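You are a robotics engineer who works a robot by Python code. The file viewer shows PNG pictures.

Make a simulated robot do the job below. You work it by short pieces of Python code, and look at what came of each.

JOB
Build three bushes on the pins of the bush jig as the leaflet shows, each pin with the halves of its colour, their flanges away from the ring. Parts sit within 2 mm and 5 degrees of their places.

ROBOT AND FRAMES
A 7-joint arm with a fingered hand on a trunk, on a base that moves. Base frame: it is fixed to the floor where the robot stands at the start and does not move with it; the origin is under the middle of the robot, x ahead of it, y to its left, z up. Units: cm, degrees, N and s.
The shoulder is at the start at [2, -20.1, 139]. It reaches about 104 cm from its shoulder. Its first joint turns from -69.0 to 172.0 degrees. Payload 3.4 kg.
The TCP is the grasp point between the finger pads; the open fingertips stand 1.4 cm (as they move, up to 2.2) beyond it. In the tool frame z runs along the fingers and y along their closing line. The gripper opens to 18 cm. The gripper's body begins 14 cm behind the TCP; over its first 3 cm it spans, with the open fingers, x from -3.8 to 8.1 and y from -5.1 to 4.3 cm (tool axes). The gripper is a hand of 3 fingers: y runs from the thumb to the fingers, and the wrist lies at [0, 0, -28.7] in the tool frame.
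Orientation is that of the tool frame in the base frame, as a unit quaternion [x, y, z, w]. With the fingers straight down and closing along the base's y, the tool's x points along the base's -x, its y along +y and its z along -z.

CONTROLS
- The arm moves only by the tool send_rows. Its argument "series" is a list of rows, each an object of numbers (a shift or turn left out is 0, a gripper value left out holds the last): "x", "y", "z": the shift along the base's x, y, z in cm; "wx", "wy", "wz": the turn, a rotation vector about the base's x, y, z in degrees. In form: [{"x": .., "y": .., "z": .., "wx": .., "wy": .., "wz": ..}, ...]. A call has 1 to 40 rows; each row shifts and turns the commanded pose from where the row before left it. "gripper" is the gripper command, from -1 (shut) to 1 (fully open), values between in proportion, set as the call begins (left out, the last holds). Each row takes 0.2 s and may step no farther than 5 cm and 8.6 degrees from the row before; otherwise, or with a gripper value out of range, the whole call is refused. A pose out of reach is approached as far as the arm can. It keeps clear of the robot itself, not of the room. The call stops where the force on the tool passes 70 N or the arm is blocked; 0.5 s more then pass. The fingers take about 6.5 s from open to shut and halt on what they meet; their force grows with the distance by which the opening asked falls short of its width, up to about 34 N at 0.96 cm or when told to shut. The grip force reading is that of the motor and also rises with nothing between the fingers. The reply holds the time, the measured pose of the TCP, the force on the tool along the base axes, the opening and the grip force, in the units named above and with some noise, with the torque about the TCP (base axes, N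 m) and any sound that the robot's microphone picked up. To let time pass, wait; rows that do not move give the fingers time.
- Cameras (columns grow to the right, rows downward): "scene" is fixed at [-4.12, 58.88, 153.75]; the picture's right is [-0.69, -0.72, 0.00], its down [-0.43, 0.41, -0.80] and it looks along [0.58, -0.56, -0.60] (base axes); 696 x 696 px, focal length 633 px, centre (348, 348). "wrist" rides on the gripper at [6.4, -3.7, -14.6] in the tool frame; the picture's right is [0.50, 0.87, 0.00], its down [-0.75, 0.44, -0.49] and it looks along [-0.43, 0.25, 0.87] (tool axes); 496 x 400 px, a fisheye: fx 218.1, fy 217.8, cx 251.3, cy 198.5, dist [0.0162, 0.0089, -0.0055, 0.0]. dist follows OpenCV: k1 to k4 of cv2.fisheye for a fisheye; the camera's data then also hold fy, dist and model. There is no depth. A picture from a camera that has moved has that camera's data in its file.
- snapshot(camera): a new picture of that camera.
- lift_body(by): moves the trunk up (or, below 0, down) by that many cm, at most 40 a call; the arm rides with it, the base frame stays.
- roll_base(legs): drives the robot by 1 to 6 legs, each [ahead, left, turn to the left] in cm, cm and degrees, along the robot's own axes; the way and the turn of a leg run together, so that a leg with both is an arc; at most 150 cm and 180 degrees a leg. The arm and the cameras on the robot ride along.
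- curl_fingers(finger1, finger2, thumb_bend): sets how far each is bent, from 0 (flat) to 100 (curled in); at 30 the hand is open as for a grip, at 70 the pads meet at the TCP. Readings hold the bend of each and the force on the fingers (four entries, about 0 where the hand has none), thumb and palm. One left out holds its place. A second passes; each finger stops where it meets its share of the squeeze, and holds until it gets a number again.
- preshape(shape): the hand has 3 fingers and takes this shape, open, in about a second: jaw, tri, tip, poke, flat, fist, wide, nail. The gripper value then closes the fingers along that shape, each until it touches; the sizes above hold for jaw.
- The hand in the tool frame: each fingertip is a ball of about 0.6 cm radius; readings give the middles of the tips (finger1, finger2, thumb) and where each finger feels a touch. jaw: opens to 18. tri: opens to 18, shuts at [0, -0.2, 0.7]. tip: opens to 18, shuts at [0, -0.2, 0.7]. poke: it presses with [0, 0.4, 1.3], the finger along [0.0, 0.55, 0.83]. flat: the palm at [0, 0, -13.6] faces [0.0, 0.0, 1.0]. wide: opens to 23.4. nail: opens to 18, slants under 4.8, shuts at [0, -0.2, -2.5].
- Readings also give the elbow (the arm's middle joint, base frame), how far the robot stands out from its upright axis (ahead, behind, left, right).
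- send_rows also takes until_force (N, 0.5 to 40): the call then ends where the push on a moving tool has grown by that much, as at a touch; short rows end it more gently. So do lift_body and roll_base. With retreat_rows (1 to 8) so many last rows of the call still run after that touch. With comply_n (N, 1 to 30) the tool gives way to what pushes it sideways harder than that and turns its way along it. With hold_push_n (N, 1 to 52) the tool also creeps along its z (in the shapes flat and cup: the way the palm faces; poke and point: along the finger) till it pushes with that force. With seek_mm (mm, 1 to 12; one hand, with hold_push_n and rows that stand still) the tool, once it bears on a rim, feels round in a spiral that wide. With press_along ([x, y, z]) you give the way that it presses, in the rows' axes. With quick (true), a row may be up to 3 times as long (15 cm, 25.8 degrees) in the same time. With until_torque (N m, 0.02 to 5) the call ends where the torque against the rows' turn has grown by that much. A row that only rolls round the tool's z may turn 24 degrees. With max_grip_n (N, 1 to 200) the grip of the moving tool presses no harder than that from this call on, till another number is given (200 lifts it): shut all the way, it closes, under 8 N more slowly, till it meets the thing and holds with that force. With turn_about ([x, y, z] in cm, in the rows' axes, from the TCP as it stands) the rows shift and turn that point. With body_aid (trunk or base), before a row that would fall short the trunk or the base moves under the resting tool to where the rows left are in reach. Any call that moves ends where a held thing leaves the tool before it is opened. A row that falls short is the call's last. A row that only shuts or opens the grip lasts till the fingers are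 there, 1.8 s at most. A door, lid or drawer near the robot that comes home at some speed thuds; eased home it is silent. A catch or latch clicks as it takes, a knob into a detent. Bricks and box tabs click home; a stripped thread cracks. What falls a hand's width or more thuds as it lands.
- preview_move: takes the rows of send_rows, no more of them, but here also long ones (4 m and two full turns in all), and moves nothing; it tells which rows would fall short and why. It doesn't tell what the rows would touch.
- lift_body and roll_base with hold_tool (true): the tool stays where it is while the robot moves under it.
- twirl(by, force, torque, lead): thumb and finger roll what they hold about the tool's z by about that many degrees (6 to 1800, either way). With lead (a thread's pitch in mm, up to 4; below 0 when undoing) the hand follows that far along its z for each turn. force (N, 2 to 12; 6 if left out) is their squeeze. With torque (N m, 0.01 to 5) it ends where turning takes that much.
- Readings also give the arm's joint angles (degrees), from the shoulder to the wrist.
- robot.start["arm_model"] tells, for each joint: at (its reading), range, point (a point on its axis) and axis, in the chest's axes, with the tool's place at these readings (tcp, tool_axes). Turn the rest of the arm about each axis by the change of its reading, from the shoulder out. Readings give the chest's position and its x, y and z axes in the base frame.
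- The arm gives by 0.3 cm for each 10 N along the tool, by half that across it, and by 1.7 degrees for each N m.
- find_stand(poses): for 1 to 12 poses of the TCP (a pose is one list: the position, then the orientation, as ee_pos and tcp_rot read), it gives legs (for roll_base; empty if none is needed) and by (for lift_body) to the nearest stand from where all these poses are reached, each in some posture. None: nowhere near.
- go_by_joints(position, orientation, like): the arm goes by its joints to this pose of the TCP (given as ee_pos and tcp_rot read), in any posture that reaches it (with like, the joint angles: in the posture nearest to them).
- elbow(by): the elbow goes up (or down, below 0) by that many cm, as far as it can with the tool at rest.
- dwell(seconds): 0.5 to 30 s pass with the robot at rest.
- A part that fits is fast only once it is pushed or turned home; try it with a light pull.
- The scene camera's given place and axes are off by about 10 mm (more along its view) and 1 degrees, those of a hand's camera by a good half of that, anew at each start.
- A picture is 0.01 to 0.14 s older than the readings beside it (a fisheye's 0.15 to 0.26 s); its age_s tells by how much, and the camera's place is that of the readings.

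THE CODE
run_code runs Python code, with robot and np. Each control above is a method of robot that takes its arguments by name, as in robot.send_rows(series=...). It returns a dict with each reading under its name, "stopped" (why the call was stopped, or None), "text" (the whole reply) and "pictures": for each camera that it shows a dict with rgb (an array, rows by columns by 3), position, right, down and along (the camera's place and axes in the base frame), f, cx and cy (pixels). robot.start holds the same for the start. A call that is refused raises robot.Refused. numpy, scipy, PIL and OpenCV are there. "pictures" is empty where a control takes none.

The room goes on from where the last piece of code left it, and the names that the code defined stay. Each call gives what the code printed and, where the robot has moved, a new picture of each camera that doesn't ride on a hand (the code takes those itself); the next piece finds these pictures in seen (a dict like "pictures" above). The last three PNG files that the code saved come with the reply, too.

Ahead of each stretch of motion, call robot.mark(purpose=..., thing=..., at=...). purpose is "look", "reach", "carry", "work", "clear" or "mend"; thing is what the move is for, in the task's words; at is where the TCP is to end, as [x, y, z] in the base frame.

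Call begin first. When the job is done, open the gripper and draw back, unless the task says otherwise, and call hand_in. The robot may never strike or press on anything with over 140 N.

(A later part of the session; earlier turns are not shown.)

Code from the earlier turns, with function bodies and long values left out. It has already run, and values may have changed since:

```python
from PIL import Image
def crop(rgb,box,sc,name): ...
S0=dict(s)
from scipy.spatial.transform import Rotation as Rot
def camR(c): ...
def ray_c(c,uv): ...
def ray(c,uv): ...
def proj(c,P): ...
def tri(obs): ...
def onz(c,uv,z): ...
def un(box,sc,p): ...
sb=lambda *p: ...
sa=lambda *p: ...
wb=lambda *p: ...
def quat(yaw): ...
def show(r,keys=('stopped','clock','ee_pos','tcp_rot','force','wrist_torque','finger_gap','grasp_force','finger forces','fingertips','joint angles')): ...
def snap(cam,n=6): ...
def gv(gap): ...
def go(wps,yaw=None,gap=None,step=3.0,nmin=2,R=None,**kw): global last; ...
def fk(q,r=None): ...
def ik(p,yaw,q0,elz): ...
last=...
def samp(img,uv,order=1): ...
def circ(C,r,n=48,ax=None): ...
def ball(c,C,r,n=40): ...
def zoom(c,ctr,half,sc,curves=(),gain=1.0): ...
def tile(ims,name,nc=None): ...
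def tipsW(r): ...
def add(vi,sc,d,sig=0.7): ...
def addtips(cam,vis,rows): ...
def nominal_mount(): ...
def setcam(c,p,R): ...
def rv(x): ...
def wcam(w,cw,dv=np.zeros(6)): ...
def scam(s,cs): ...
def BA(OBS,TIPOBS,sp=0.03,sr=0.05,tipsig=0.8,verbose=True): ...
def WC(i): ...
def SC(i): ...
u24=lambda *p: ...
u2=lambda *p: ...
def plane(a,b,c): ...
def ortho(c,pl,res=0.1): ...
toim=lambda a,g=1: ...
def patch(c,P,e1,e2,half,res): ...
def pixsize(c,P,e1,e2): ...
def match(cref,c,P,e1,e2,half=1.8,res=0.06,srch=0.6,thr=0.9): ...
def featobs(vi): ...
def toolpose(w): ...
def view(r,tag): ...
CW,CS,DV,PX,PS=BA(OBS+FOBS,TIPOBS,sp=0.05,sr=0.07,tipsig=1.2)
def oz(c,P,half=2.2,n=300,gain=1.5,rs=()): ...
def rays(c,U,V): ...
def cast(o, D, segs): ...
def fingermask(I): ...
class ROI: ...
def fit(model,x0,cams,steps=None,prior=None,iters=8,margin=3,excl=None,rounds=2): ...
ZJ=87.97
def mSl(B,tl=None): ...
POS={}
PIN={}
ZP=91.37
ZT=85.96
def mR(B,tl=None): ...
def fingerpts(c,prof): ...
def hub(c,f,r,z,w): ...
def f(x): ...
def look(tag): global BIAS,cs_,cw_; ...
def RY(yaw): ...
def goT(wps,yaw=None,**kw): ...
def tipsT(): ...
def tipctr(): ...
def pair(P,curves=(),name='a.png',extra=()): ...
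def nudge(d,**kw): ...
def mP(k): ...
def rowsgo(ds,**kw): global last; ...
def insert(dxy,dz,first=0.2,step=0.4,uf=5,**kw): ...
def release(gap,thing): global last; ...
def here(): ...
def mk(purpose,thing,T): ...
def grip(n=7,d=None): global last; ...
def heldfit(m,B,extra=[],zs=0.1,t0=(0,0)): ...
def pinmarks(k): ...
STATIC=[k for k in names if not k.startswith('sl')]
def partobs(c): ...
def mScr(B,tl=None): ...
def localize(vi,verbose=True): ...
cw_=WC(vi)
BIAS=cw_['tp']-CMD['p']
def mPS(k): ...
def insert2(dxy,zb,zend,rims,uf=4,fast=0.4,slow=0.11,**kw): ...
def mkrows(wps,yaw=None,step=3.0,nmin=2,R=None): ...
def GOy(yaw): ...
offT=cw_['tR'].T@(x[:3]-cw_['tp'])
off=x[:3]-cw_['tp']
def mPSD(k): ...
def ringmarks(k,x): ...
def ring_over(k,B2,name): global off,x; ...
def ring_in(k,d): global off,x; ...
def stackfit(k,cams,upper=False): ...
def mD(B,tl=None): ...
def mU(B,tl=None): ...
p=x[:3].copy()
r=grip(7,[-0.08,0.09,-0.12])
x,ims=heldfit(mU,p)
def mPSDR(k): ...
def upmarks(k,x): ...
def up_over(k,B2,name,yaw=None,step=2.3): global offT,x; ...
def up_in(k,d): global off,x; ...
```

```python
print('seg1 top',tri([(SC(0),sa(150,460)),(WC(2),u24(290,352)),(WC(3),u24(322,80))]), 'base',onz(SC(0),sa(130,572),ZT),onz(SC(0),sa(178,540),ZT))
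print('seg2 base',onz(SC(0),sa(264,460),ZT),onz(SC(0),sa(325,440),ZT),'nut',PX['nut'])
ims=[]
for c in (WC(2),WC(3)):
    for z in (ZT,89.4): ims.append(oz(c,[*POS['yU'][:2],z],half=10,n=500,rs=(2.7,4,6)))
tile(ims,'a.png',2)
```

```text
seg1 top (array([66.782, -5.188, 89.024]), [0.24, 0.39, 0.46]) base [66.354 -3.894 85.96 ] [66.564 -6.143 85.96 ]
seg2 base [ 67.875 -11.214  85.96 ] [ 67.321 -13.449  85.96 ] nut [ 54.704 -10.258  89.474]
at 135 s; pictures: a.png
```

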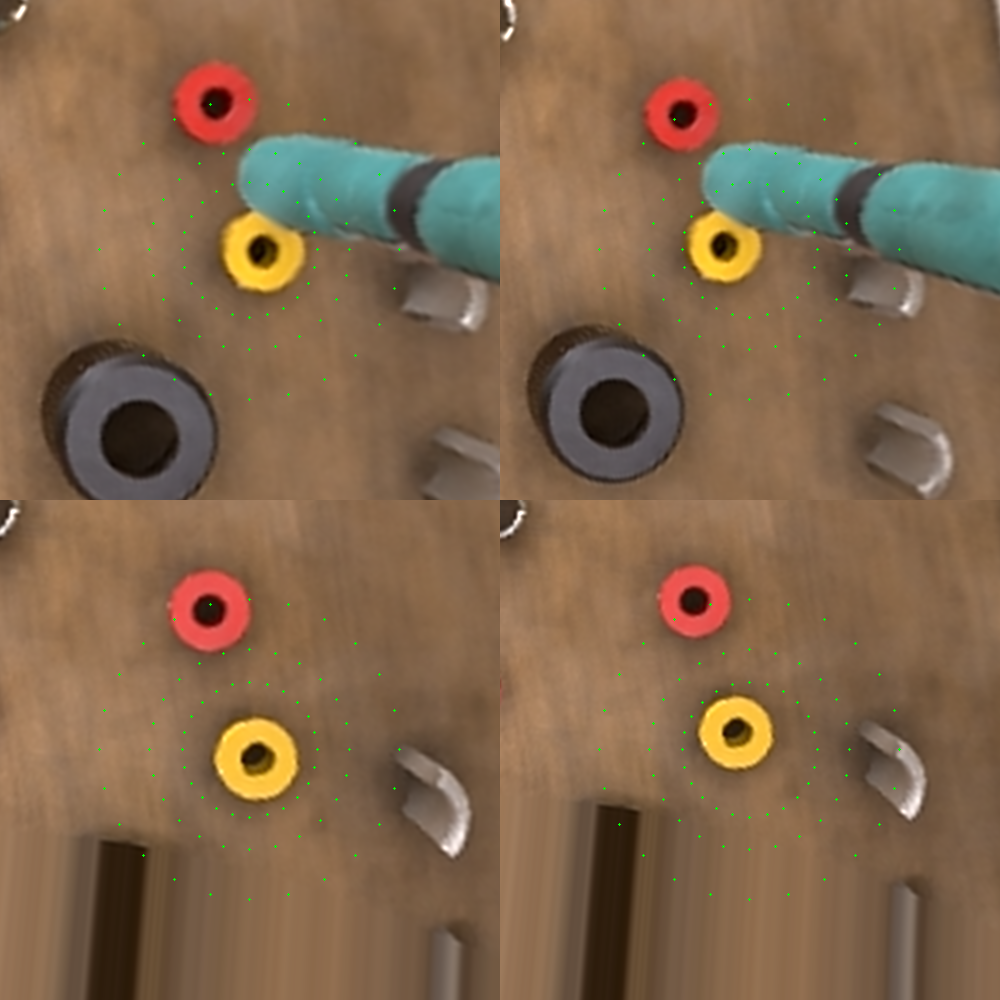

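```python
release(4.1,'upper blue half')
def GOy(yaw): return Rot.from_quat(quat(yaw)).apply([-0.12,0.12,0])
p=POS['rU']; T=np.r_[p[:2],87.74]-GOy(54); h=here(); mk('reach','upper red half',T)
B2=np.array([0.2,-0.08,0.03]); ROTW=[0,1]
r=goT([[h[0],h[1],95.0],[T[0],T[1],93.5],T+BIAS-B2],step=2.6); show(r)
look('at_rU'); print(tipctr())
x,sd,ims=fit(mU,p,[cw_,cs_],margin=2,rounds=1); corr=np.r_[x[:2],x[2]+1.045+0.72]-GOy(54)-cw_['tp']; print(x,sd,'corr',corr)
pair(cw_['tp']); zoom(cs_,[*PIN['y'],89],50,8,gain=1.3).save('b.png')
```

```text
stopped=None; finger_gap=4.0; force=[0.3, 0.2, 0.4]; finger forces=[0.1, 0.1, 0.2, 0.0, 0.0, 0.1]; fingertips=[[2.33, 1.39, 0.85], [-2.32, 1.29, 0.64], [0.01, -2.77, 0.68]]
stopped=None; clock=140.0; ee_pos=[58.27, 1.92, 87.7]; tcp_rot=[-0.454, 0.891, -0.004, 0.001]; force=[0.0, 0.3, 0.7]; wrist_torque=[-0.03, 0.02, 0.02]; finger_gap=4.04; grasp_force=0.0; finger forces=[0.0, 0.0, 0.0, 0.0, 0.1, 0.0]; fingertips=[[2.33, 1.39, 0.85], [-2.32, 1.29, 0.64], [0.01, -2.77, 0.68]]; joint angles=[82.8, 41.3, -113.0, 83.0, -93.3, 61.6, 79.7]
loc n 8 [('yU', [0.0, 0.1]), ('rU', [-0.1, -0.3]), ('scrB', [0.1, -0.1])] dv [ 0.059 -0.091 -0.005  0.022 -0.003 -0.059] sd [0.016 0.018 0.028] | tp [58.321  1.853 87.744] tp-cmd [ 0.151 -0.063  0.034] z [ 0.006 -0.005]
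(array([58.351,  1.789, 87.021]), 2.71)
[58.343  2.028 85.959] [0.003 0.005 0.009] corr [ 0.048  0.007 -0.02 ]
at 140 s; pictures: scene, a.png, b.png
```

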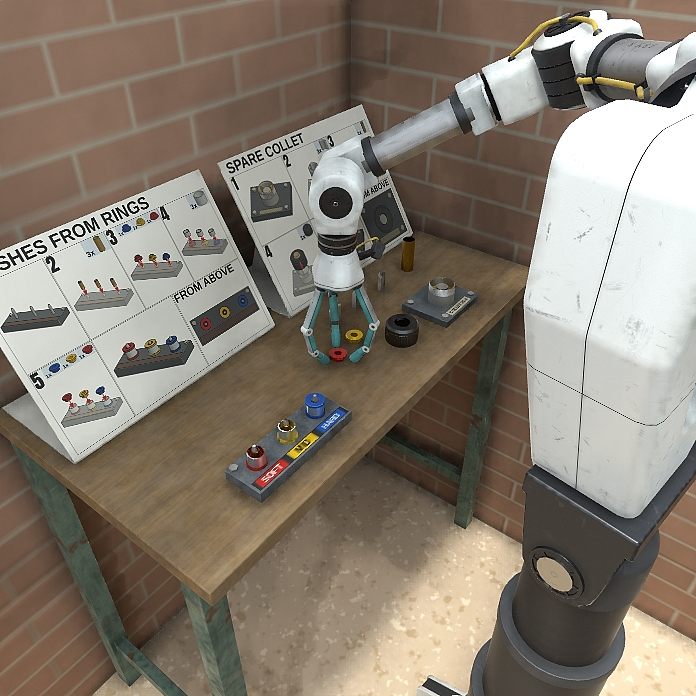

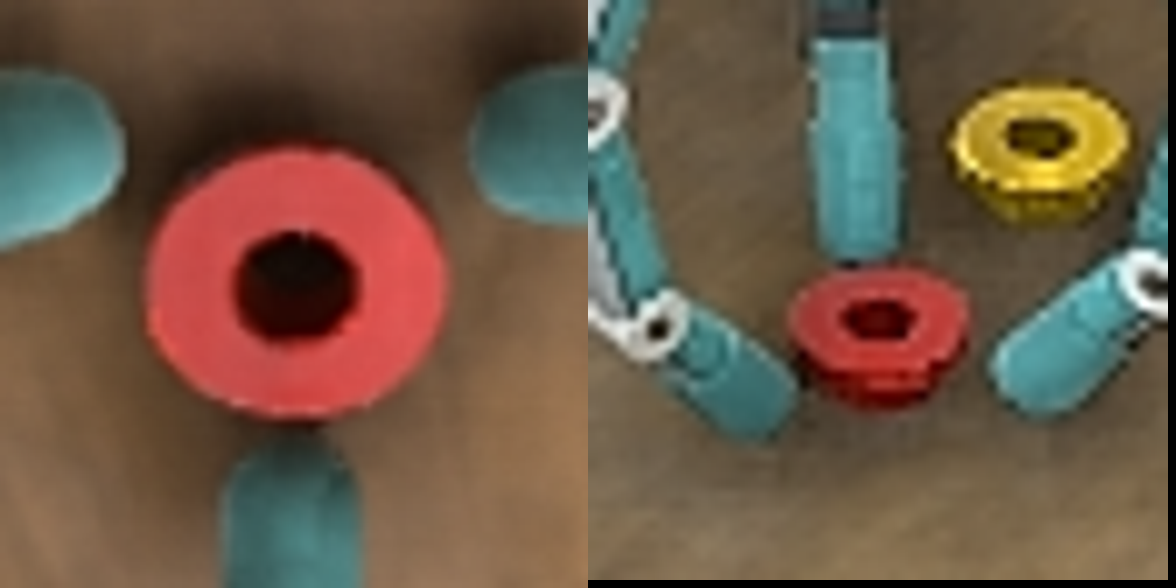

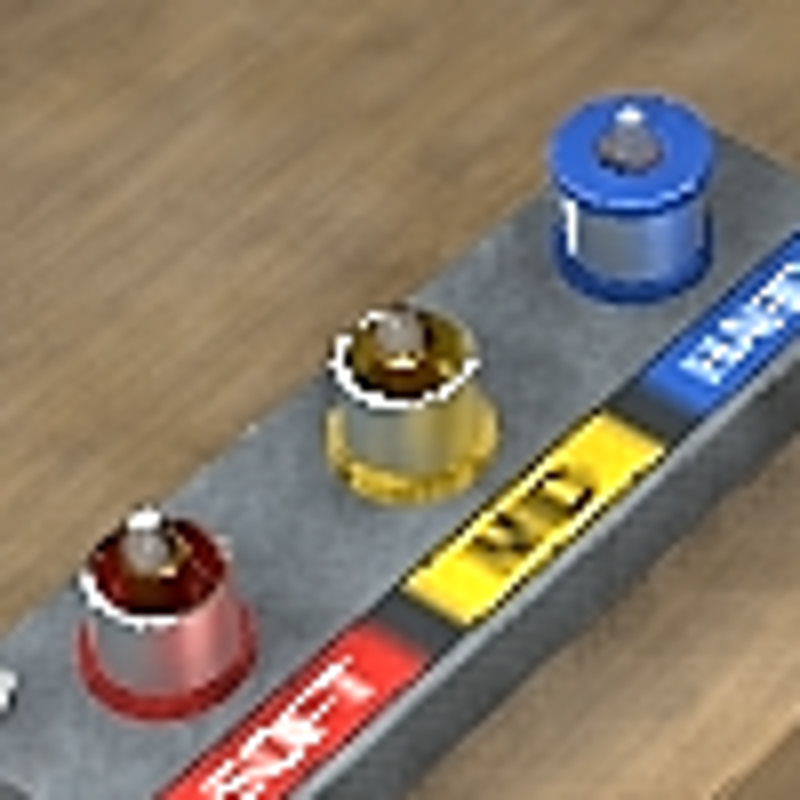

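```python
stackfit('b',[cw_,cs_],True)
p=x[:3].copy(); STATIC.remove('rU')
r=grip(7); show(r); print(r.get('touch'))
look('grip_rU'); print(tipctr())
x,ims=heldfit(mU,p)
if min(np.array(r['finger forces'])[[0,1,4]])>3.5 and 2.3<r['finger_gap']<3.1 and np.hypot(*x[3:5])<5:
    up_over('r',[0.1,0.15,0.17],'red',step=3.0)
else: pair(cw_['tp'])
```

```text
b offsets [ 0.01 -0.02  0.05 -0.03  0.05  0.03 -0.02  0.03  0.08 -0.05  0.07  0.1   0.05 -0.39] sd [0.02 0.03 0.02 0.02 0.02 0.02 0.02 0.02 0.03 0.02 0.02 0.01 0.44 0.41]
stopped=None; clock=141.4; ee_pos=[58.26, 1.92, 87.69]; tcp_rot=[-0.454, 0.891, -0.004, 0.002]; force=[-0.6, 0.1, -0.7]; wrist_torque=[-0.01, 0.01, 0.0]; finger_gap=2.66; grasp_force=7.2; finger forces=[6.2, 6.4, 0.0, 0.1, 6.4, 0.0]; fingertips=[[1.6, 0.98, 0.7], [-1.58, 0.89, 0.71], [0.01, -1.88, 0.66]]; joint angles=[82.8, 41.3, -113.0, 83.0, -93.4, 61.6, 79.7]
[[1.28, 0.77, 0.7], [-1.31, 0.7, 0.67], [0.05, -1.49, 0.68]]
loc n 6 [('yU', [-0.1, 0.0]), ('scrB', [0.0, -0.1])] dv [ 0.039 -0.045 -0.103 -0.002  0.028 -0.034] sd [0.019 0.02  0.03 ] | tp [58.292  1.902 87.633] tp-cmd [ 0.123 -0.015 -0.077] z [ 0.007 -0.004]
(array([58.293,  1.855, 86.943]), 1.86)
held [58.351  1.975 85.995 -2.198  1.311] [0.009 0.012 0.013 0.418 0.374]
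[ 0.047  0.081 -1.638]
stopped=None; clock=145.4; ee_pos=[47.57, 27.69, 93.35]; tcp_rot=[-0.454, 0.891, -0.004, 0.002]; force=[-0.3, 1.2, -0.3]; wrist_torque=[-0.01, 0.0, -0.01]; finger_gap=2.61; grasp_force=6.9; finger forces=[6.4, 6.3, 0.0, 0.1, 6.6, 0.0]; fingertips=[[1.69, 0.91, 0.67], [-1.58, 0.89, 0.71], [0.01, -1.88, 0.66]]; joint angles=[85.4, 14.9, -109.5, 93.3, -96.7, 69.9, 116.2]
[[1.27, 0.83, 0.68], [-1.35, 0.71, 0.76], [0.07, -1.42, 0.67]]
loc n 2 [('scrR', [-0.9, -1.8])] dv [-0.096  0.035  0.035 -0.009  0.012 -0.054] sd [0.02  0.025 0.085] | tp [47.507 27.772 93.365] tp-cmd [0.094 0.077 0.177] z [ 0.007 -0.005]
(array([47.484, 27.714, 92.685]), 1.87)
[47.566 27.845 91.727]
held [47.521 27.813 91.745  0.391  0.762] [0.012 0.014 0.014 0.564 0.504]
[47.56  27.925]
at 145 s; pictures: scene, a.png, b.png
```

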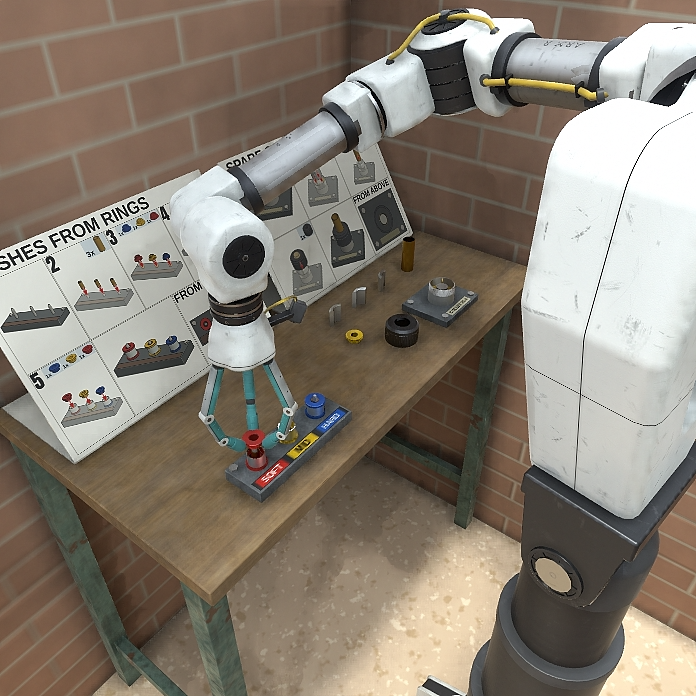

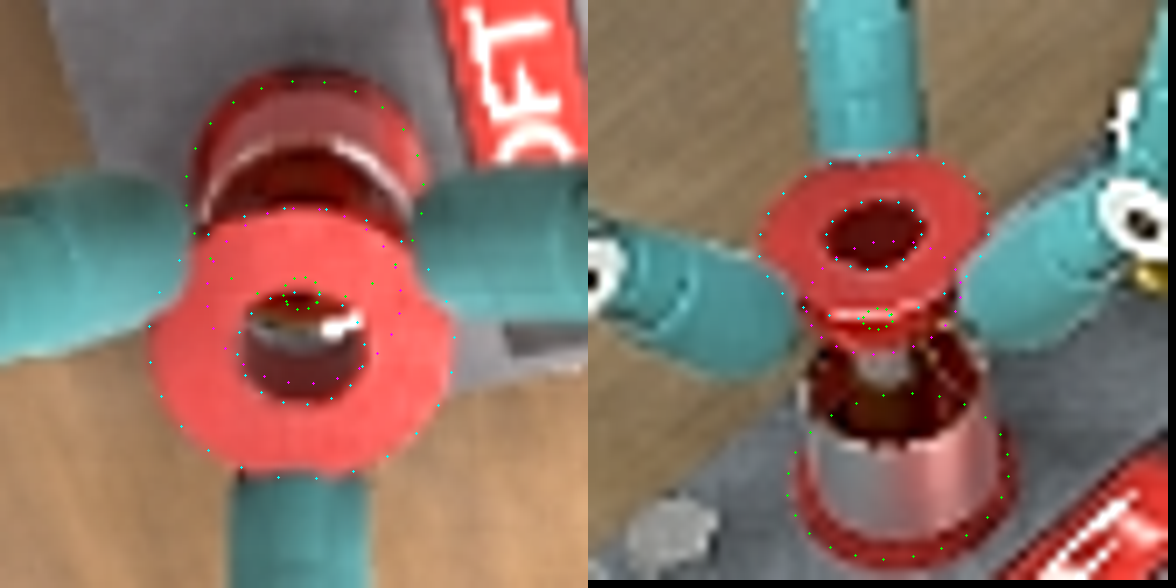

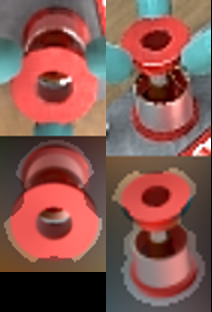

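```python
up_in('r',[0.02,0.07])
```

```text
stopped=None; clock=149.0; ee_pos=[47.59, 27.72, 90.57]; tcp_rot=[-0.454, 0.891, -0.004, 0.002]; force=[0.2, 0.0, 0.2]; wrist_torque=[-0.03, -0.02, 0.01]; finger_gap=2.49; grasp_force=6.6; finger forces=[5.8, 5.5, 0.0, 0.1, 5.7, 0.0]; fingertips=[[1.5, 0.79, 0.59], [-1.4, 0.84, 0.57], [-0.03, -1.76, 0.55]]; joint angles=[83.1, 14.2, -110.6, 91.4, -98.6, 68.3, 116.0]
loc n 2 [] dv [-0.08   0.029  0.072 -0.007  0.004 -0.055] sd [0.02  0.014 0.059] | tp [47.506 27.784 90.68 ] tp-cmd [0.074 0.02  0.067] z [ 0.007 -0.004]
(array([47.542, 27.716, 90.11 ]), 1.7)
[47.521 27.825 89.06 ]
held [47.349 27.88  89.156  8.972  7.27 ] [0.02  0.021 0.021 0.719 0.718]
at 149 s; pictures: scene, a.png
```

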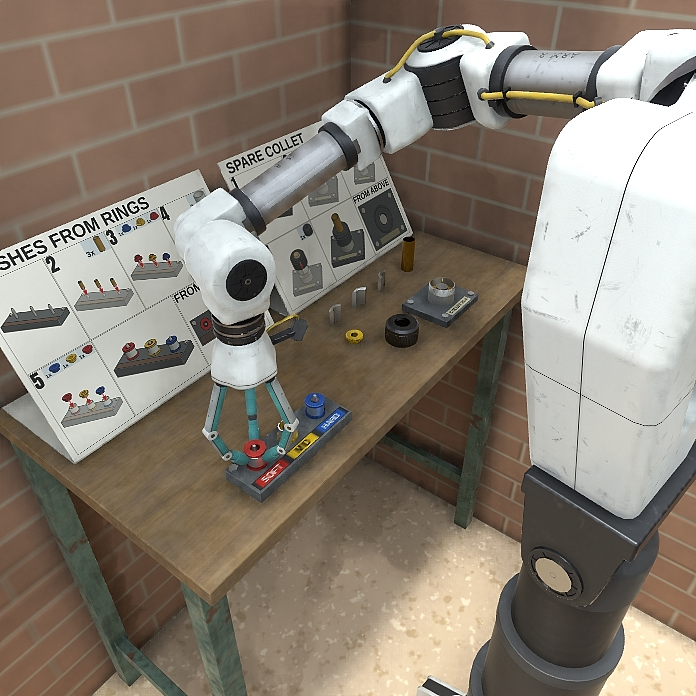

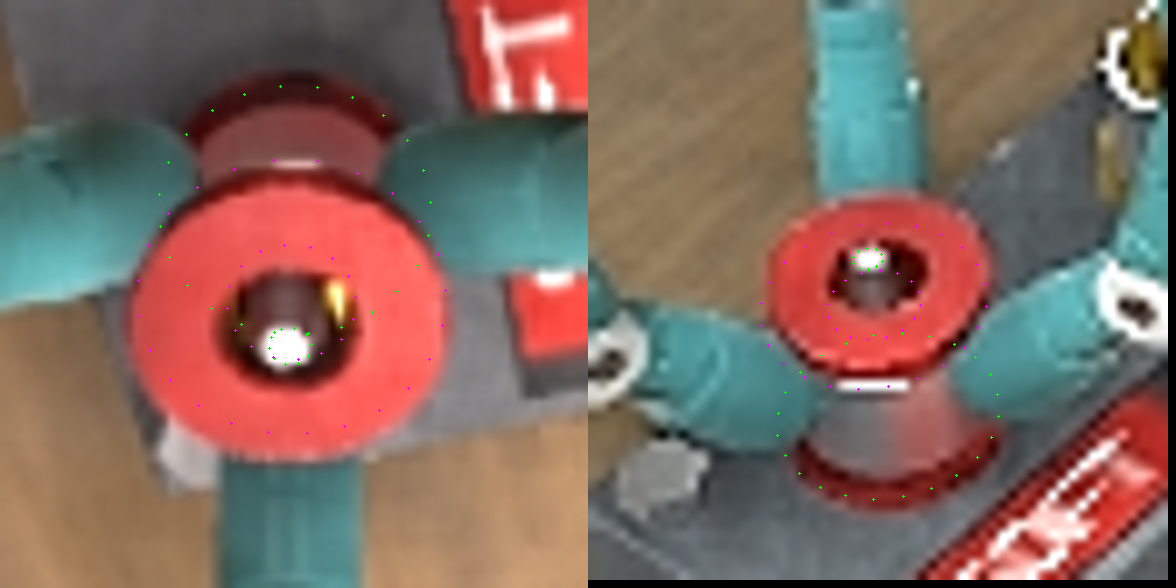

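```python
print(last['text'])
x,ims=heldfit(mU,[47.55,27.85,89.85],mPSDR('r'),0.5)
pair(cw_['tp'],upmarks('r',x),extra=ims)
```

```text
clock: 149.0
ee_pos: [47.59, 27.72, 90.57]
tcp_rot: [-0.454, 0.891, -0.004, 0.002]
force: [0.2, 0.0, 0.2]
wrist_torque: [-0.03, -0.02, 0.01]
finger_gap: 2.49
grasp_force: 6.6
shape: jaw
bend: [66.0, 66.0, 64.0]
finger forces: [5.8, 5.5, 0.0, 0.1, 5.7, 0.0]
fingertips: [[1.5, 0.79, 0.59], [-1.4, 0.84, 0.57], [-0.03, -1.76, 0.55]]
touch: [[1.09, 0.59, 0.54], [-1.1, 0.6, 0.57], [0.11, -1.39, 0.57]]
joint angles: [83.1, 14.2, -110.6, 91.4, -98.6, 68.3, 116.0]
elbow: [44.37, -4.8, 133.36]
joints allow a turn about the tool's z of: [60.0, -280.0]
trunk travel left (down, up): [-49.6, 4.6]
robot x, y, heading: [4.96, 22.26, -0.2]
stands out: [53.3, 28.5, 26.0, 34.4]
chest position: [5.48, 21.71, 139.06]
chest axes: [[1.0, -0.0031, -0.0044], [0.0031, 1.0, 0.0023], [0.0044, -0.0023, 1.0]]
held [47.607 27.801 89.925 -1.844  3.304] [0.011 0.013 0.012 0.497 0.417]
at 149 s; pictures: a.png, b.png
```

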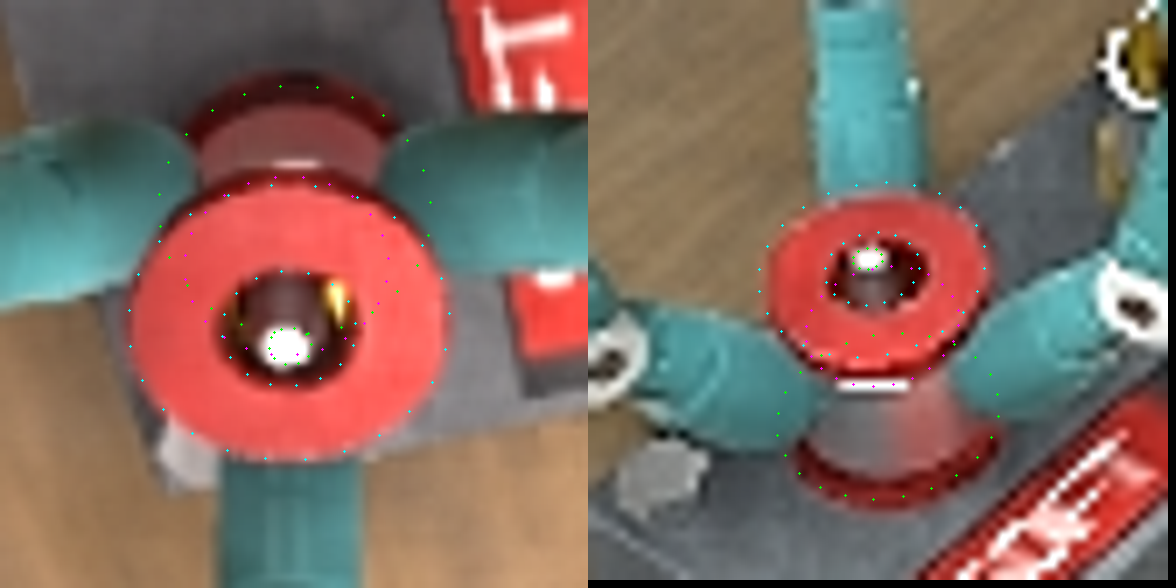

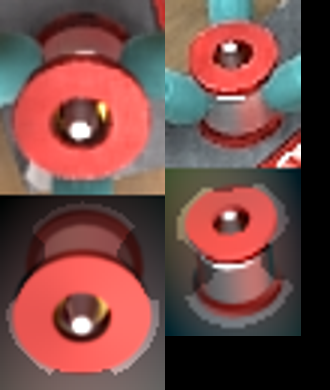

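```python
release(4.1,'upper red half')
look('rU_released')
x_,ims=stackfit('r',[cw_,cs_],True)
pair(cw_['tp'],upmarks('r',np.r_[PIN['r'],ZJ+1.29,0,0])[::2],extra=ims)
```

```text
stopped=None; finger_gap=4.23; force=[-0.5, 0.3, -0.4]; finger forces=[0.0, 0.1, 0.1, 0.2, 0.0, 0.0]; fingertips=[[2.31, 1.34, 0.69], [-2.27, 1.28, 0.73], [-0.04, -2.7, 0.76]]
loc n 2 [] dv [-0.094  0.039  0.05  -0.006  0.004 -0.065] sd [0.024 0.014 0.055] | tp [47.49  27.795 90.633] tp-cmd [0.058 0.031 0.02 ] z [ 0.007 -0.004]
r offsets [ 0.04 -0.06  0.05  0.   -0.05  0.01  0.03 -0.07 -0.04 -0.01 -0.1   0.12  0.45  1.4 ] sd [0.01 0.01 0.01 0.02 0.02 0.03 0.02 0.01 0.08 0.01 0.01 0.01 0.52 0.41]
at 150 s; pictures: scene, a.png, b.png
```

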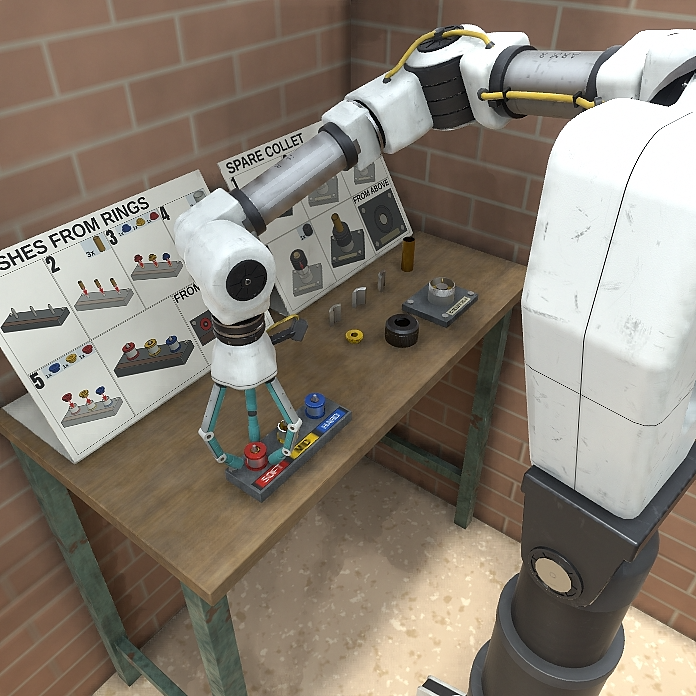

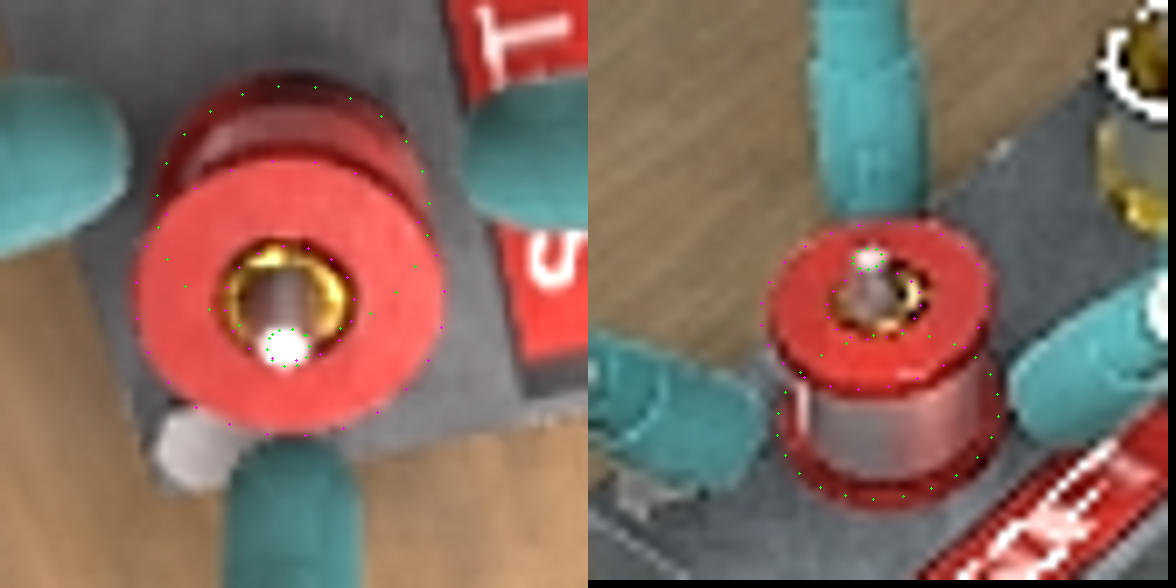

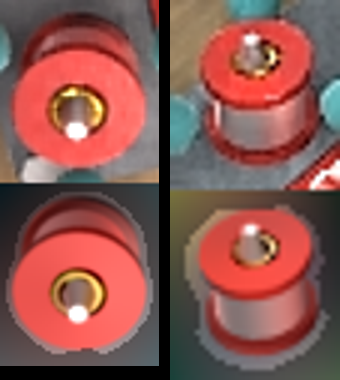

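```python
def GOy(yaw): return Rot.from_quat(quat(yaw)).apply([-0.09,0.06,0])
p=POS['yU']; T=np.r_[p[:2],87.82]-GOy(40); h=here(); mk('reach','upper yellow half',T)
B2=np.array([0.16,-0.08,0.0]); ROTW=[0.1,0.8]
r=goT([[h[0],h[1],95.5],[T[0],T[1],95.5],T+BIAS-B2],yaw=40,step=3.4); show(r)
look('at_yU'); print(tipctr())
x,sd,ims=fit(mU,p,[cw_,cs_],margin=2,rounds=1); corr=np.r_[x[:2],x[2]+1.045+0.78]-GOy(40)-cw_['tp']; print(x,sd,'corr',corr)
pair(cw_['tp'])
```

```text
stopped=None; clock=154.8; ee_pos=[60.06, -3.62, 87.77]; tcp_rot=[-0.344, 0.939, -0.001, 0.002]; force=[0.2, -0.2, 0.4]; wrist_torque=[-0.02, -0.03, 0.0]; finger_gap=4.07; grasp_force=0.0; finger forces=[0.0, 0.0, 0.0, 0.0, 0.0, 0.1]; fingertips=[[2.24, 1.4, 0.69], [-2.27, 1.28, 0.73], [-0.06, -2.75, 0.81]]; joint angles=[81.0, 45.4, -110.9, 78.0, -91.3, 61.7, 83.9]
loc n 8 [('yU', [0.1, -0.1])] dv [ 0.081 -0.147 -0.071  0.018  0.017 -0.043] sd [0.021 0.022 0.028] | tp [60.141 -3.738 87.78 ] tp-cmd [ 0.181 -0.022 -0.04 ] z [0.004 0.001]
(array([60.181, -3.816, 87.037]), 2.67)
[60.168 -3.679 85.95 ] [0.003 0.005 0.01 ] corr [-0.004 -0.045 -0.005]
at 155 s; pictures: scene, a.png
```

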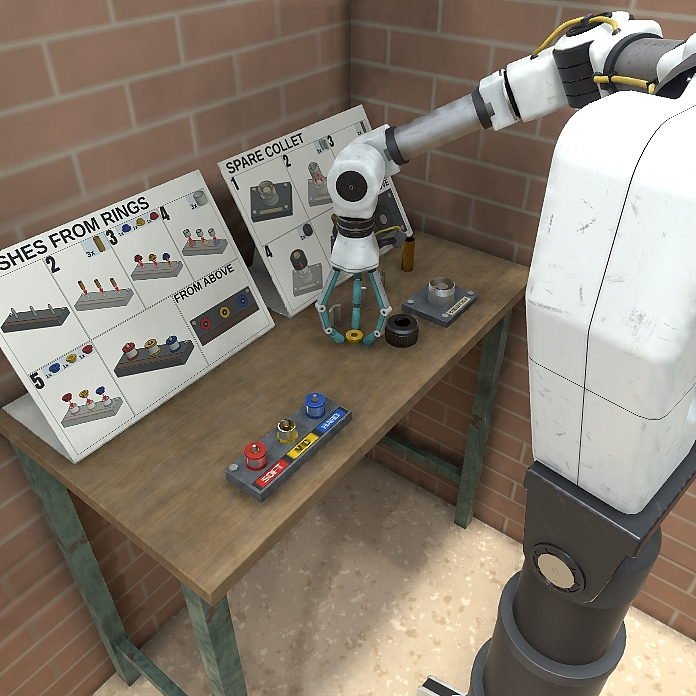

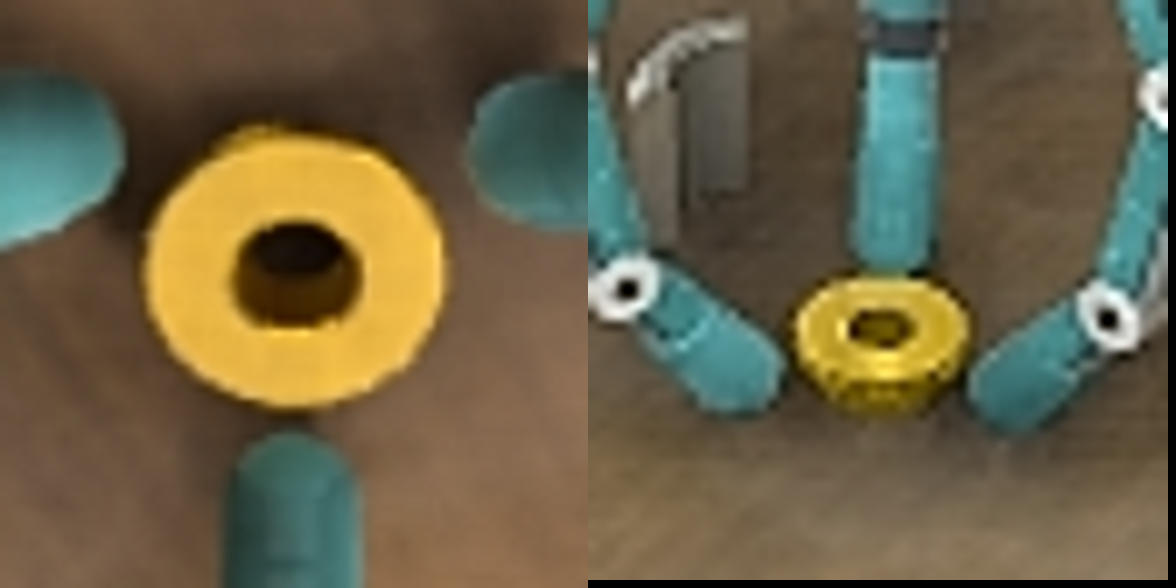

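```python
p=x[:3].copy(); STATIC.remove('yU')
r=grip(7); show(r); print(r.get('touch'))
look('grip_yU'); print(tipctr())
x,ims=heldfit(mU,p)
ROTW=[0.2,0.9]
if min(np.array(r['finger forces'])[[0,1,4]])>3.5 and 2.3<r['finger_gap']<3.1 and np.hypot(*x[3:5])<5:
    up_over('y',[0.06,0.06,0.13],'yellow',yaw=54,step=3.0)
else: pair(cw_['tp'])
```

```text
stopped=None; clock=155.9; ee_pos=[60.04, -3.59, 87.82]; tcp_rot=[-0.344, 0.939, -0.001, 0.002]; force=[0.4, -0.7, 0.1]; wrist_torque=[0.05, 0.01, -0.02]; finger_gap=2.49; grasp_force=6.9; finger forces=[6.4, 6.3, 0.0, 0.1, 6.4, 0.1]; fingertips=[[1.65, 1.03, 0.67], [-1.74, 0.96, 0.71], [-0.05, -1.67, 0.7]]; joint angles=[81.1, 45.4, -110.9, 78.1, -91.4, 61.8, 84.0]
[[1.24, 0.79, 0.66], [-1.39, 0.83, 0.72], [-0.03, -1.27, 0.76]]
loc n 8 [] dv [ 0.066 -0.163 -0.127 -0.011  0.022 -0.017] sd [0.025 0.024 0.03 ] | tp [60.11  -3.722 87.776] tp-cmd [ 0.15  -0.007 -0.044] z [0.004 0.   ]
(array([60.005, -3.549, 87.082]), 1.87)
held [60.028 -3.545 86.038  0.06   1.098] [0.011 0.012 0.012 0.483 0.453]
[-0.129  0.15  -1.738]
stopped=None; clock=160.0; ee_pos=[48.76, 21.42, 93.5]; tcp_rot=[-0.453, 0.891, -0.003, 0.0]; force=[0.3, 0.6, -0.5]; wrist_torque=[0.04, 0.05, -0.01]; finger_gap=2.5; grasp_force=7.2; finger forces=[6.5, 6.2, 0.0, 0.0, 6.6, 0.0]; fingertips=[[1.65, 1.03, 0.67], [-1.74, 0.96, 0.71], [-0.05, -1.67, 0.7]]; joint angles=[86.2, 23.9, -110.2, 97.3, -97.0, 69.2, 111.2]
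[[1.35, 0.76, 0.65], [-1.45, 0.78, 0.69], [-0.05, -1.29, 0.69]]
loc n 9 [('scrB', [-0.3, -0.1])] dv [-0.025 -0.015 -0.007  0.039  0.042  0.008] sd [0.012 0.013 0.024] | tp [48.747 21.408 93.506] tp-cmd [0.158 0.098 0.178] z [ 0.001 -0.003]
(array([48.602, 21.548, 92.812]), 1.87)
[48.62  21.553 91.768]
held [48.665 21.588 91.781 -2.64   0.927] [0.009 0.011 0.012 0.472 0.38 ]
[48.52 21.52]
at 160 s; pictures: scene, a.png, b.png
```

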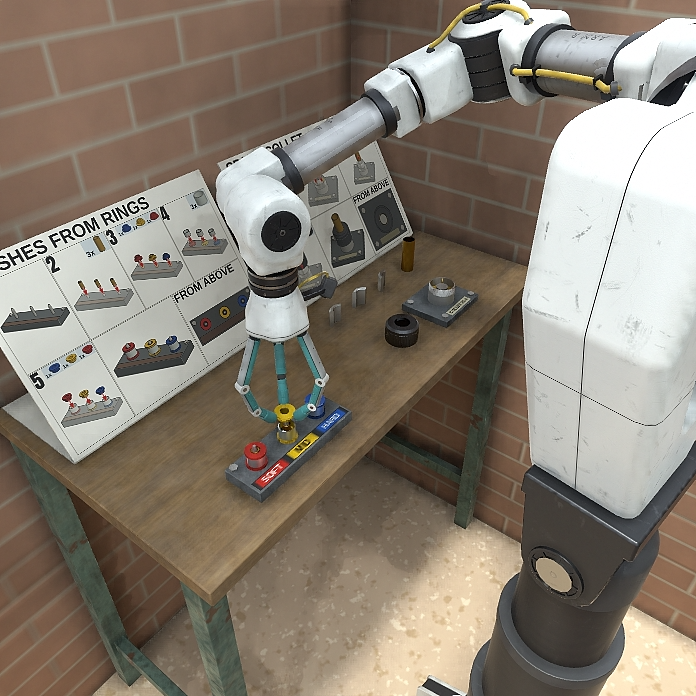

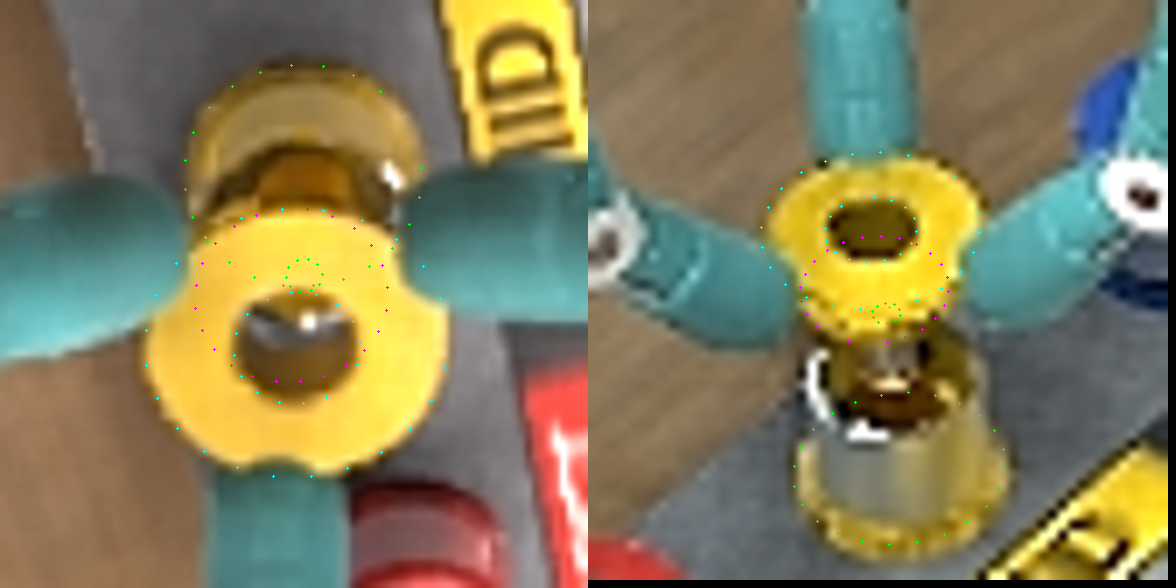

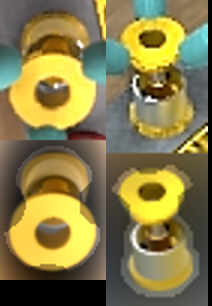

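```python
x[2]-=0.04
up_in('y',[-0.12,-0.07])
```

```text
stopped=None; clock=163.1; ee_pos=[48.62, 21.19, 91.08]; tcp_rot=[-0.453, 0.891, -0.002, 0.001]; force=[-0.2, 1.5, 0.5]; wrist_torque=[-0.02, 0.01, 0.02]; finger_gap=2.54; grasp_force=7.1; finger forces=[6.9, 7.4, 0.1, 0.0, 6.3, 0.1]; fingertips=[[1.53, 1.04, 0.68], [-1.67, 0.88, 0.66], [-0.05, -1.67, 0.7]]; joint angles=[84.0, 23.5, -111.1, 95.9, -98.9, 67.6, 111.1]
loc n 6 [('scrB', [-0.1, 0.1]), ('scrR', [-1.5, 0.8])] dv [-0.058 -0.024 -0.107  0.027  0.047  0.052] sd [0.009 0.012 0.023] | tp [48.559 21.254 90.991] tp-cmd [0.09  0.014 0.235] z [ 0.002 -0.001]
(array([48.47 , 21.355, 90.311]), 1.8)
[48.477 21.433 89.227]
held [48.493 21.44  89.341 -0.338 -0.163] [0.009 0.011 0.01  0.428 0.405]
at 163 s; pictures: scene, a.png
```

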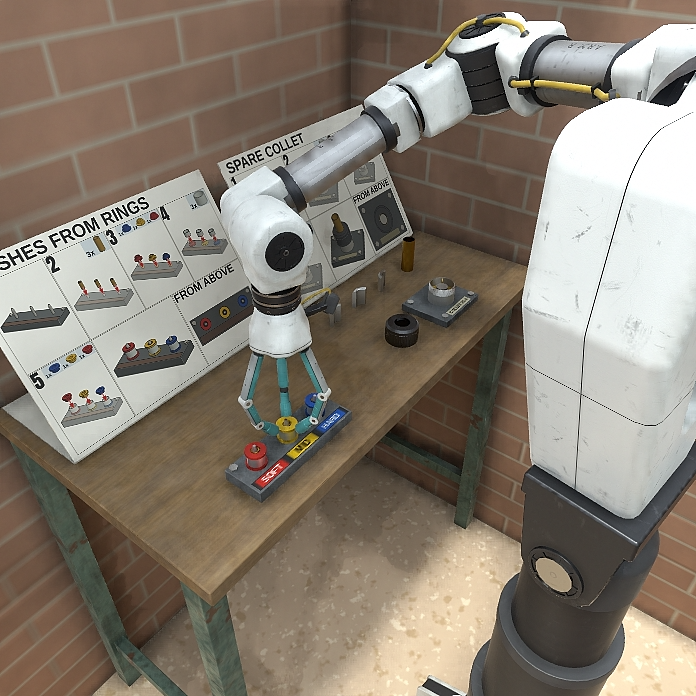

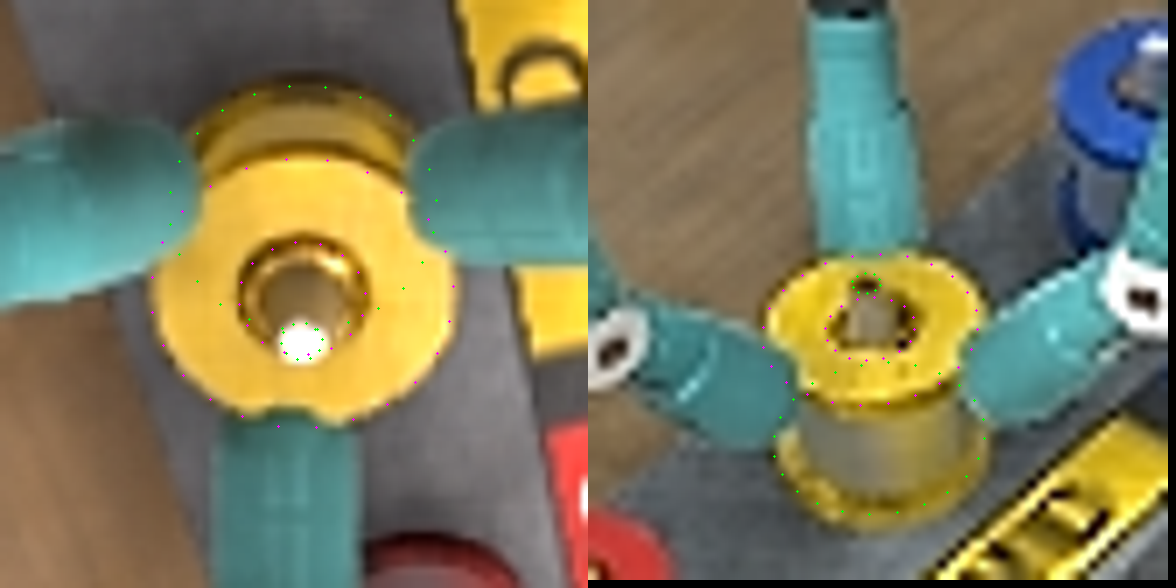

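```python
release(4.1,'upper yellow half')
look('yU_released'); stackfit('y',[cw_,cs_],True)
h=here(); T=np.array([h[0],h[1],102.0]); mk('clear','the finished bushes',T); ROTW=[0,1]
r=goT([T],gap=10,step=1.6); show(r)
look('final')
IM=[]
for k in 'ryb': IM+=stackfit(k,[cw_,cs_],True)[1]
tile([zoom(cw_,[*PIN['y'],89],80,5,gain=1.3),zoom(cs_,[*PIN['y'],89],50,8,gain=1.3)],'a.png')
tile([Image.fromarray(S0['rgb']).crop((310,230,490,410)).resize((540,540),Image.LANCZOS),Image.fromarray(cs_['rgb']).crop((310,230,490,410)).resize((540,540),Image.LANCZOS)],'b.png')
```

```text
stopped=None; finger_gap=4.07; force=[-1.1, 0.3, -0.2]; finger forces=[0.0, 0.1, 0.1, 0.0, 0.0, 0.1]; fingertips=[[2.21, 1.39, 0.66], [-2.24, 1.3, 0.78], [0.01, -2.58, 0.75]]
loc n 7 [('scrB', [-0.0, 0.1])] dv [-0.086 -0.021 -0.034  0.023  0.026  0.013] sd [0.009 0.012 0.021] | tp [48.544 21.245 90.838] tp-cmd [0.075 0.005 0.082] z [ 0.002 -0.003]
y offsets [-0.02 -0.07  0.09 -0.07 -0.03  0.02  0.   -0.08  0.   -0.03 -0.08  0.12 -0.33  0.52] sd [0.01 0.01 0.02 0.01 0.02 0.03 0.02 0.02 0.15 0.01 0.01 0.01 0.34 0.27]
stopped=None; clock=167.0; ee_pos=[48.74, 21.11, 102.03]; tcp_rot=[-0.453, 0.891, -0.002, 0.001]; force=[0.7, -0.3, 0.1]; wrist_torque=[0.01, 0.02, -0.01]; finger_gap=9.97; grasp_force=0.0; finger forces=[0.0, 0.0, 0.0, 0.0, 0.1, 0.0]; fingertips=[[4.94, 2.74, 0.73], [-4.92, 2.88, 0.7], [0.0, -5.59, 0.71]]; joint angles=[93.0, 26.3, -106.0, 102.0, -90.8, 75.3, 111.3]
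loc n 19 [] dv [-0.104  0.032 -0.082  0.051  0.164  0.072] sd [0.027 0.018 0.035] | tp [ 48.618  21.188 101.994] tp-cmd [ 0.149 -0.052  0.076] z [-0.    -0.002]
r offsets [ 0.05 -0.08  0.02 -0.04 -0.07  0.06 -0.01 -0.07 -0.   -0.01 -0.09  0.13 -0.8  -0.21] sd [0.02 0.01 0.02 0.02 0.02 0.03 0.03 0.02 0.15 0.02 0.02 0.01 0.78 0.78]
y offsets [-0.01 -0.04  0.03 -0.03 -0.04  0.02  0.02 -0.09  0.02 -0.04 -0.08  0.1   0.35  0.99] sd [0.01 0.01 0.02 0.02 0.03 0.04 0.04 0.03 0.14 0.01 0.01 0.01 0.53 0.54]
b offsets [-0.06  0.   -0.02  0.01 -0.04 -0.07 -0.08  0.06  0.09  0.03  0.05  0.05 -2.79 -1.54] sd [0.01 0.01 0.03 0.03 0.02 0.04 0.04 0.03 0.06 0.01 0.01 0.01 0.37 0.37]
at 167 s; pictures: scene, a.png, b.png
```

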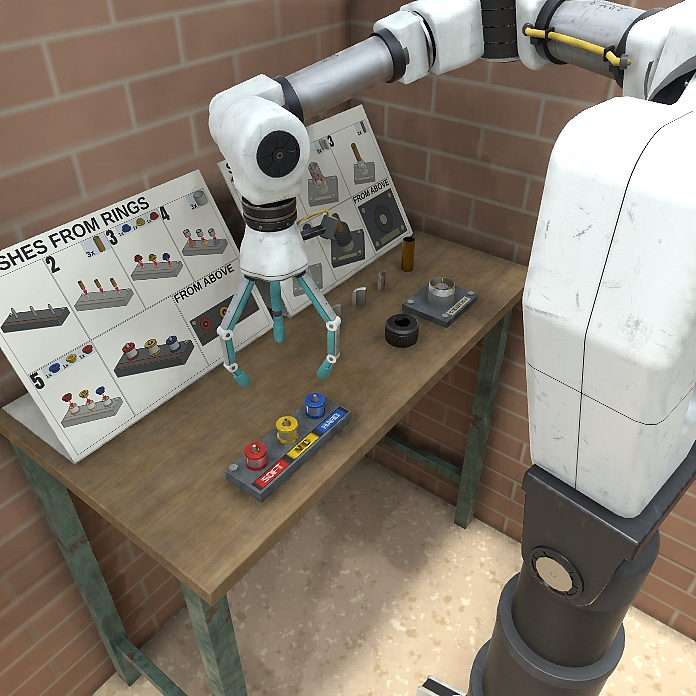

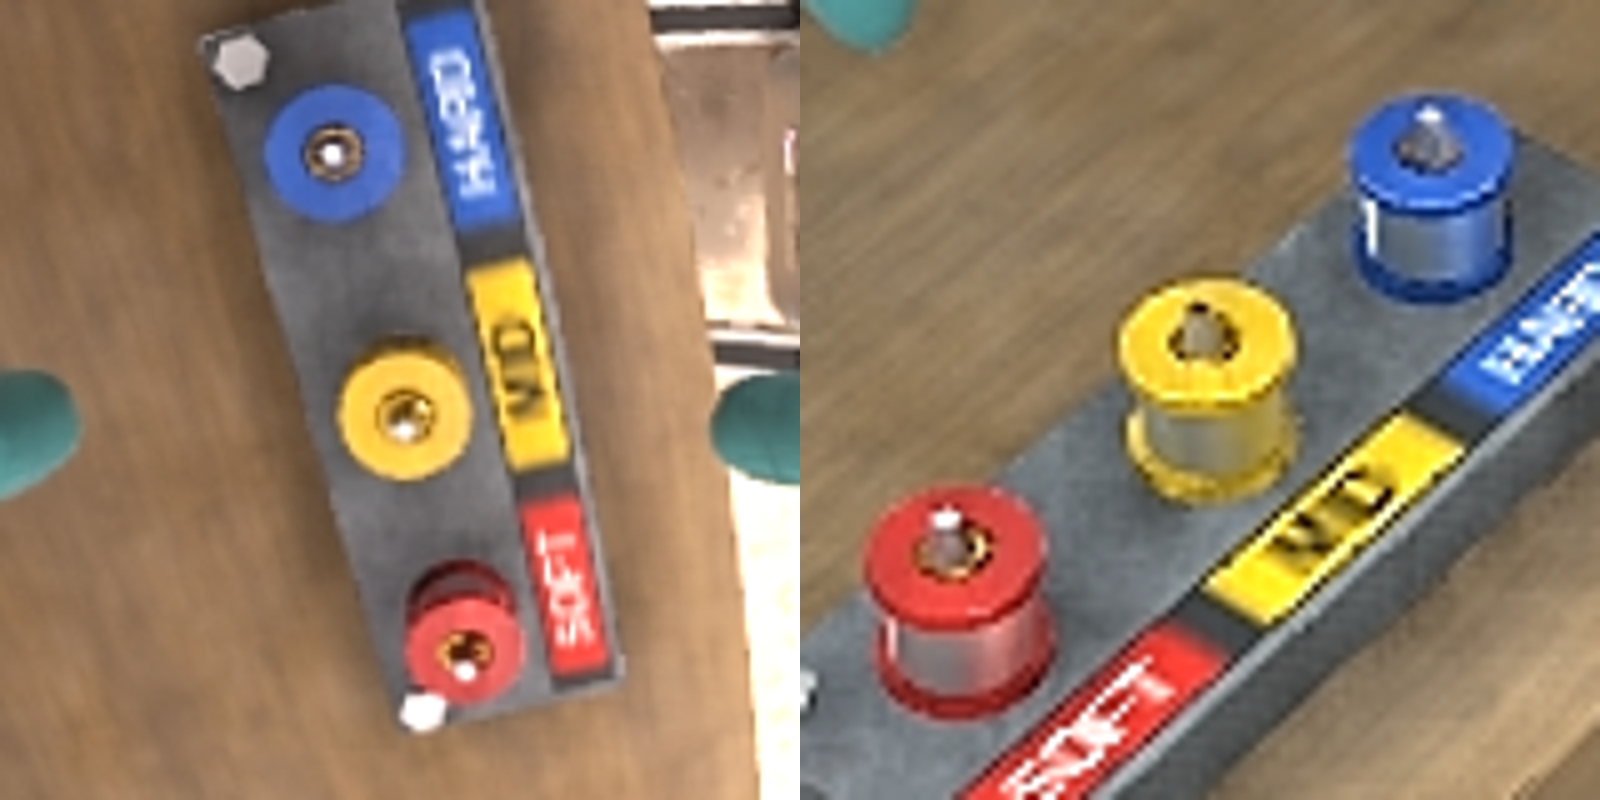

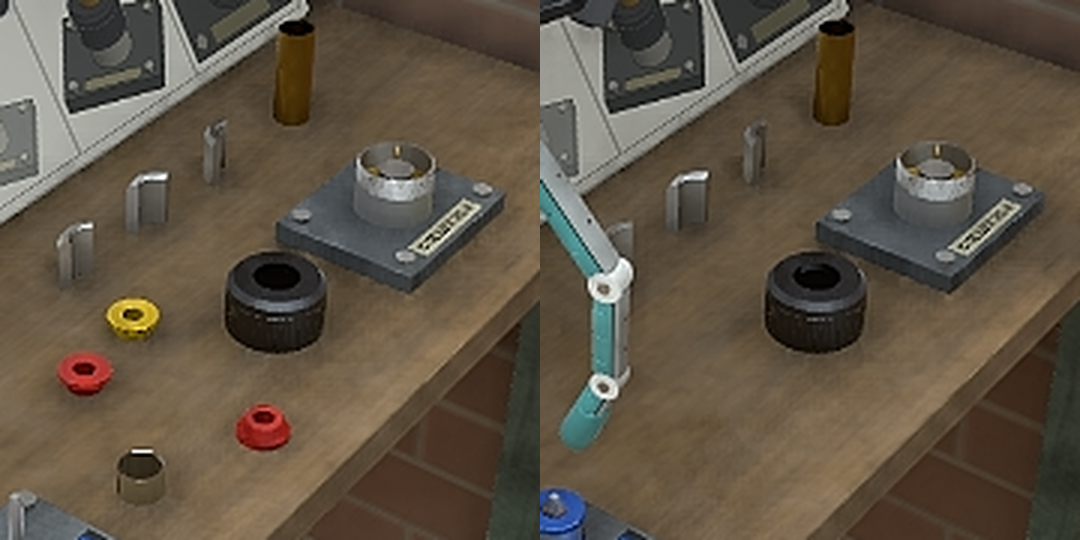

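Request:
hand_in()

```text
Handed in.
```

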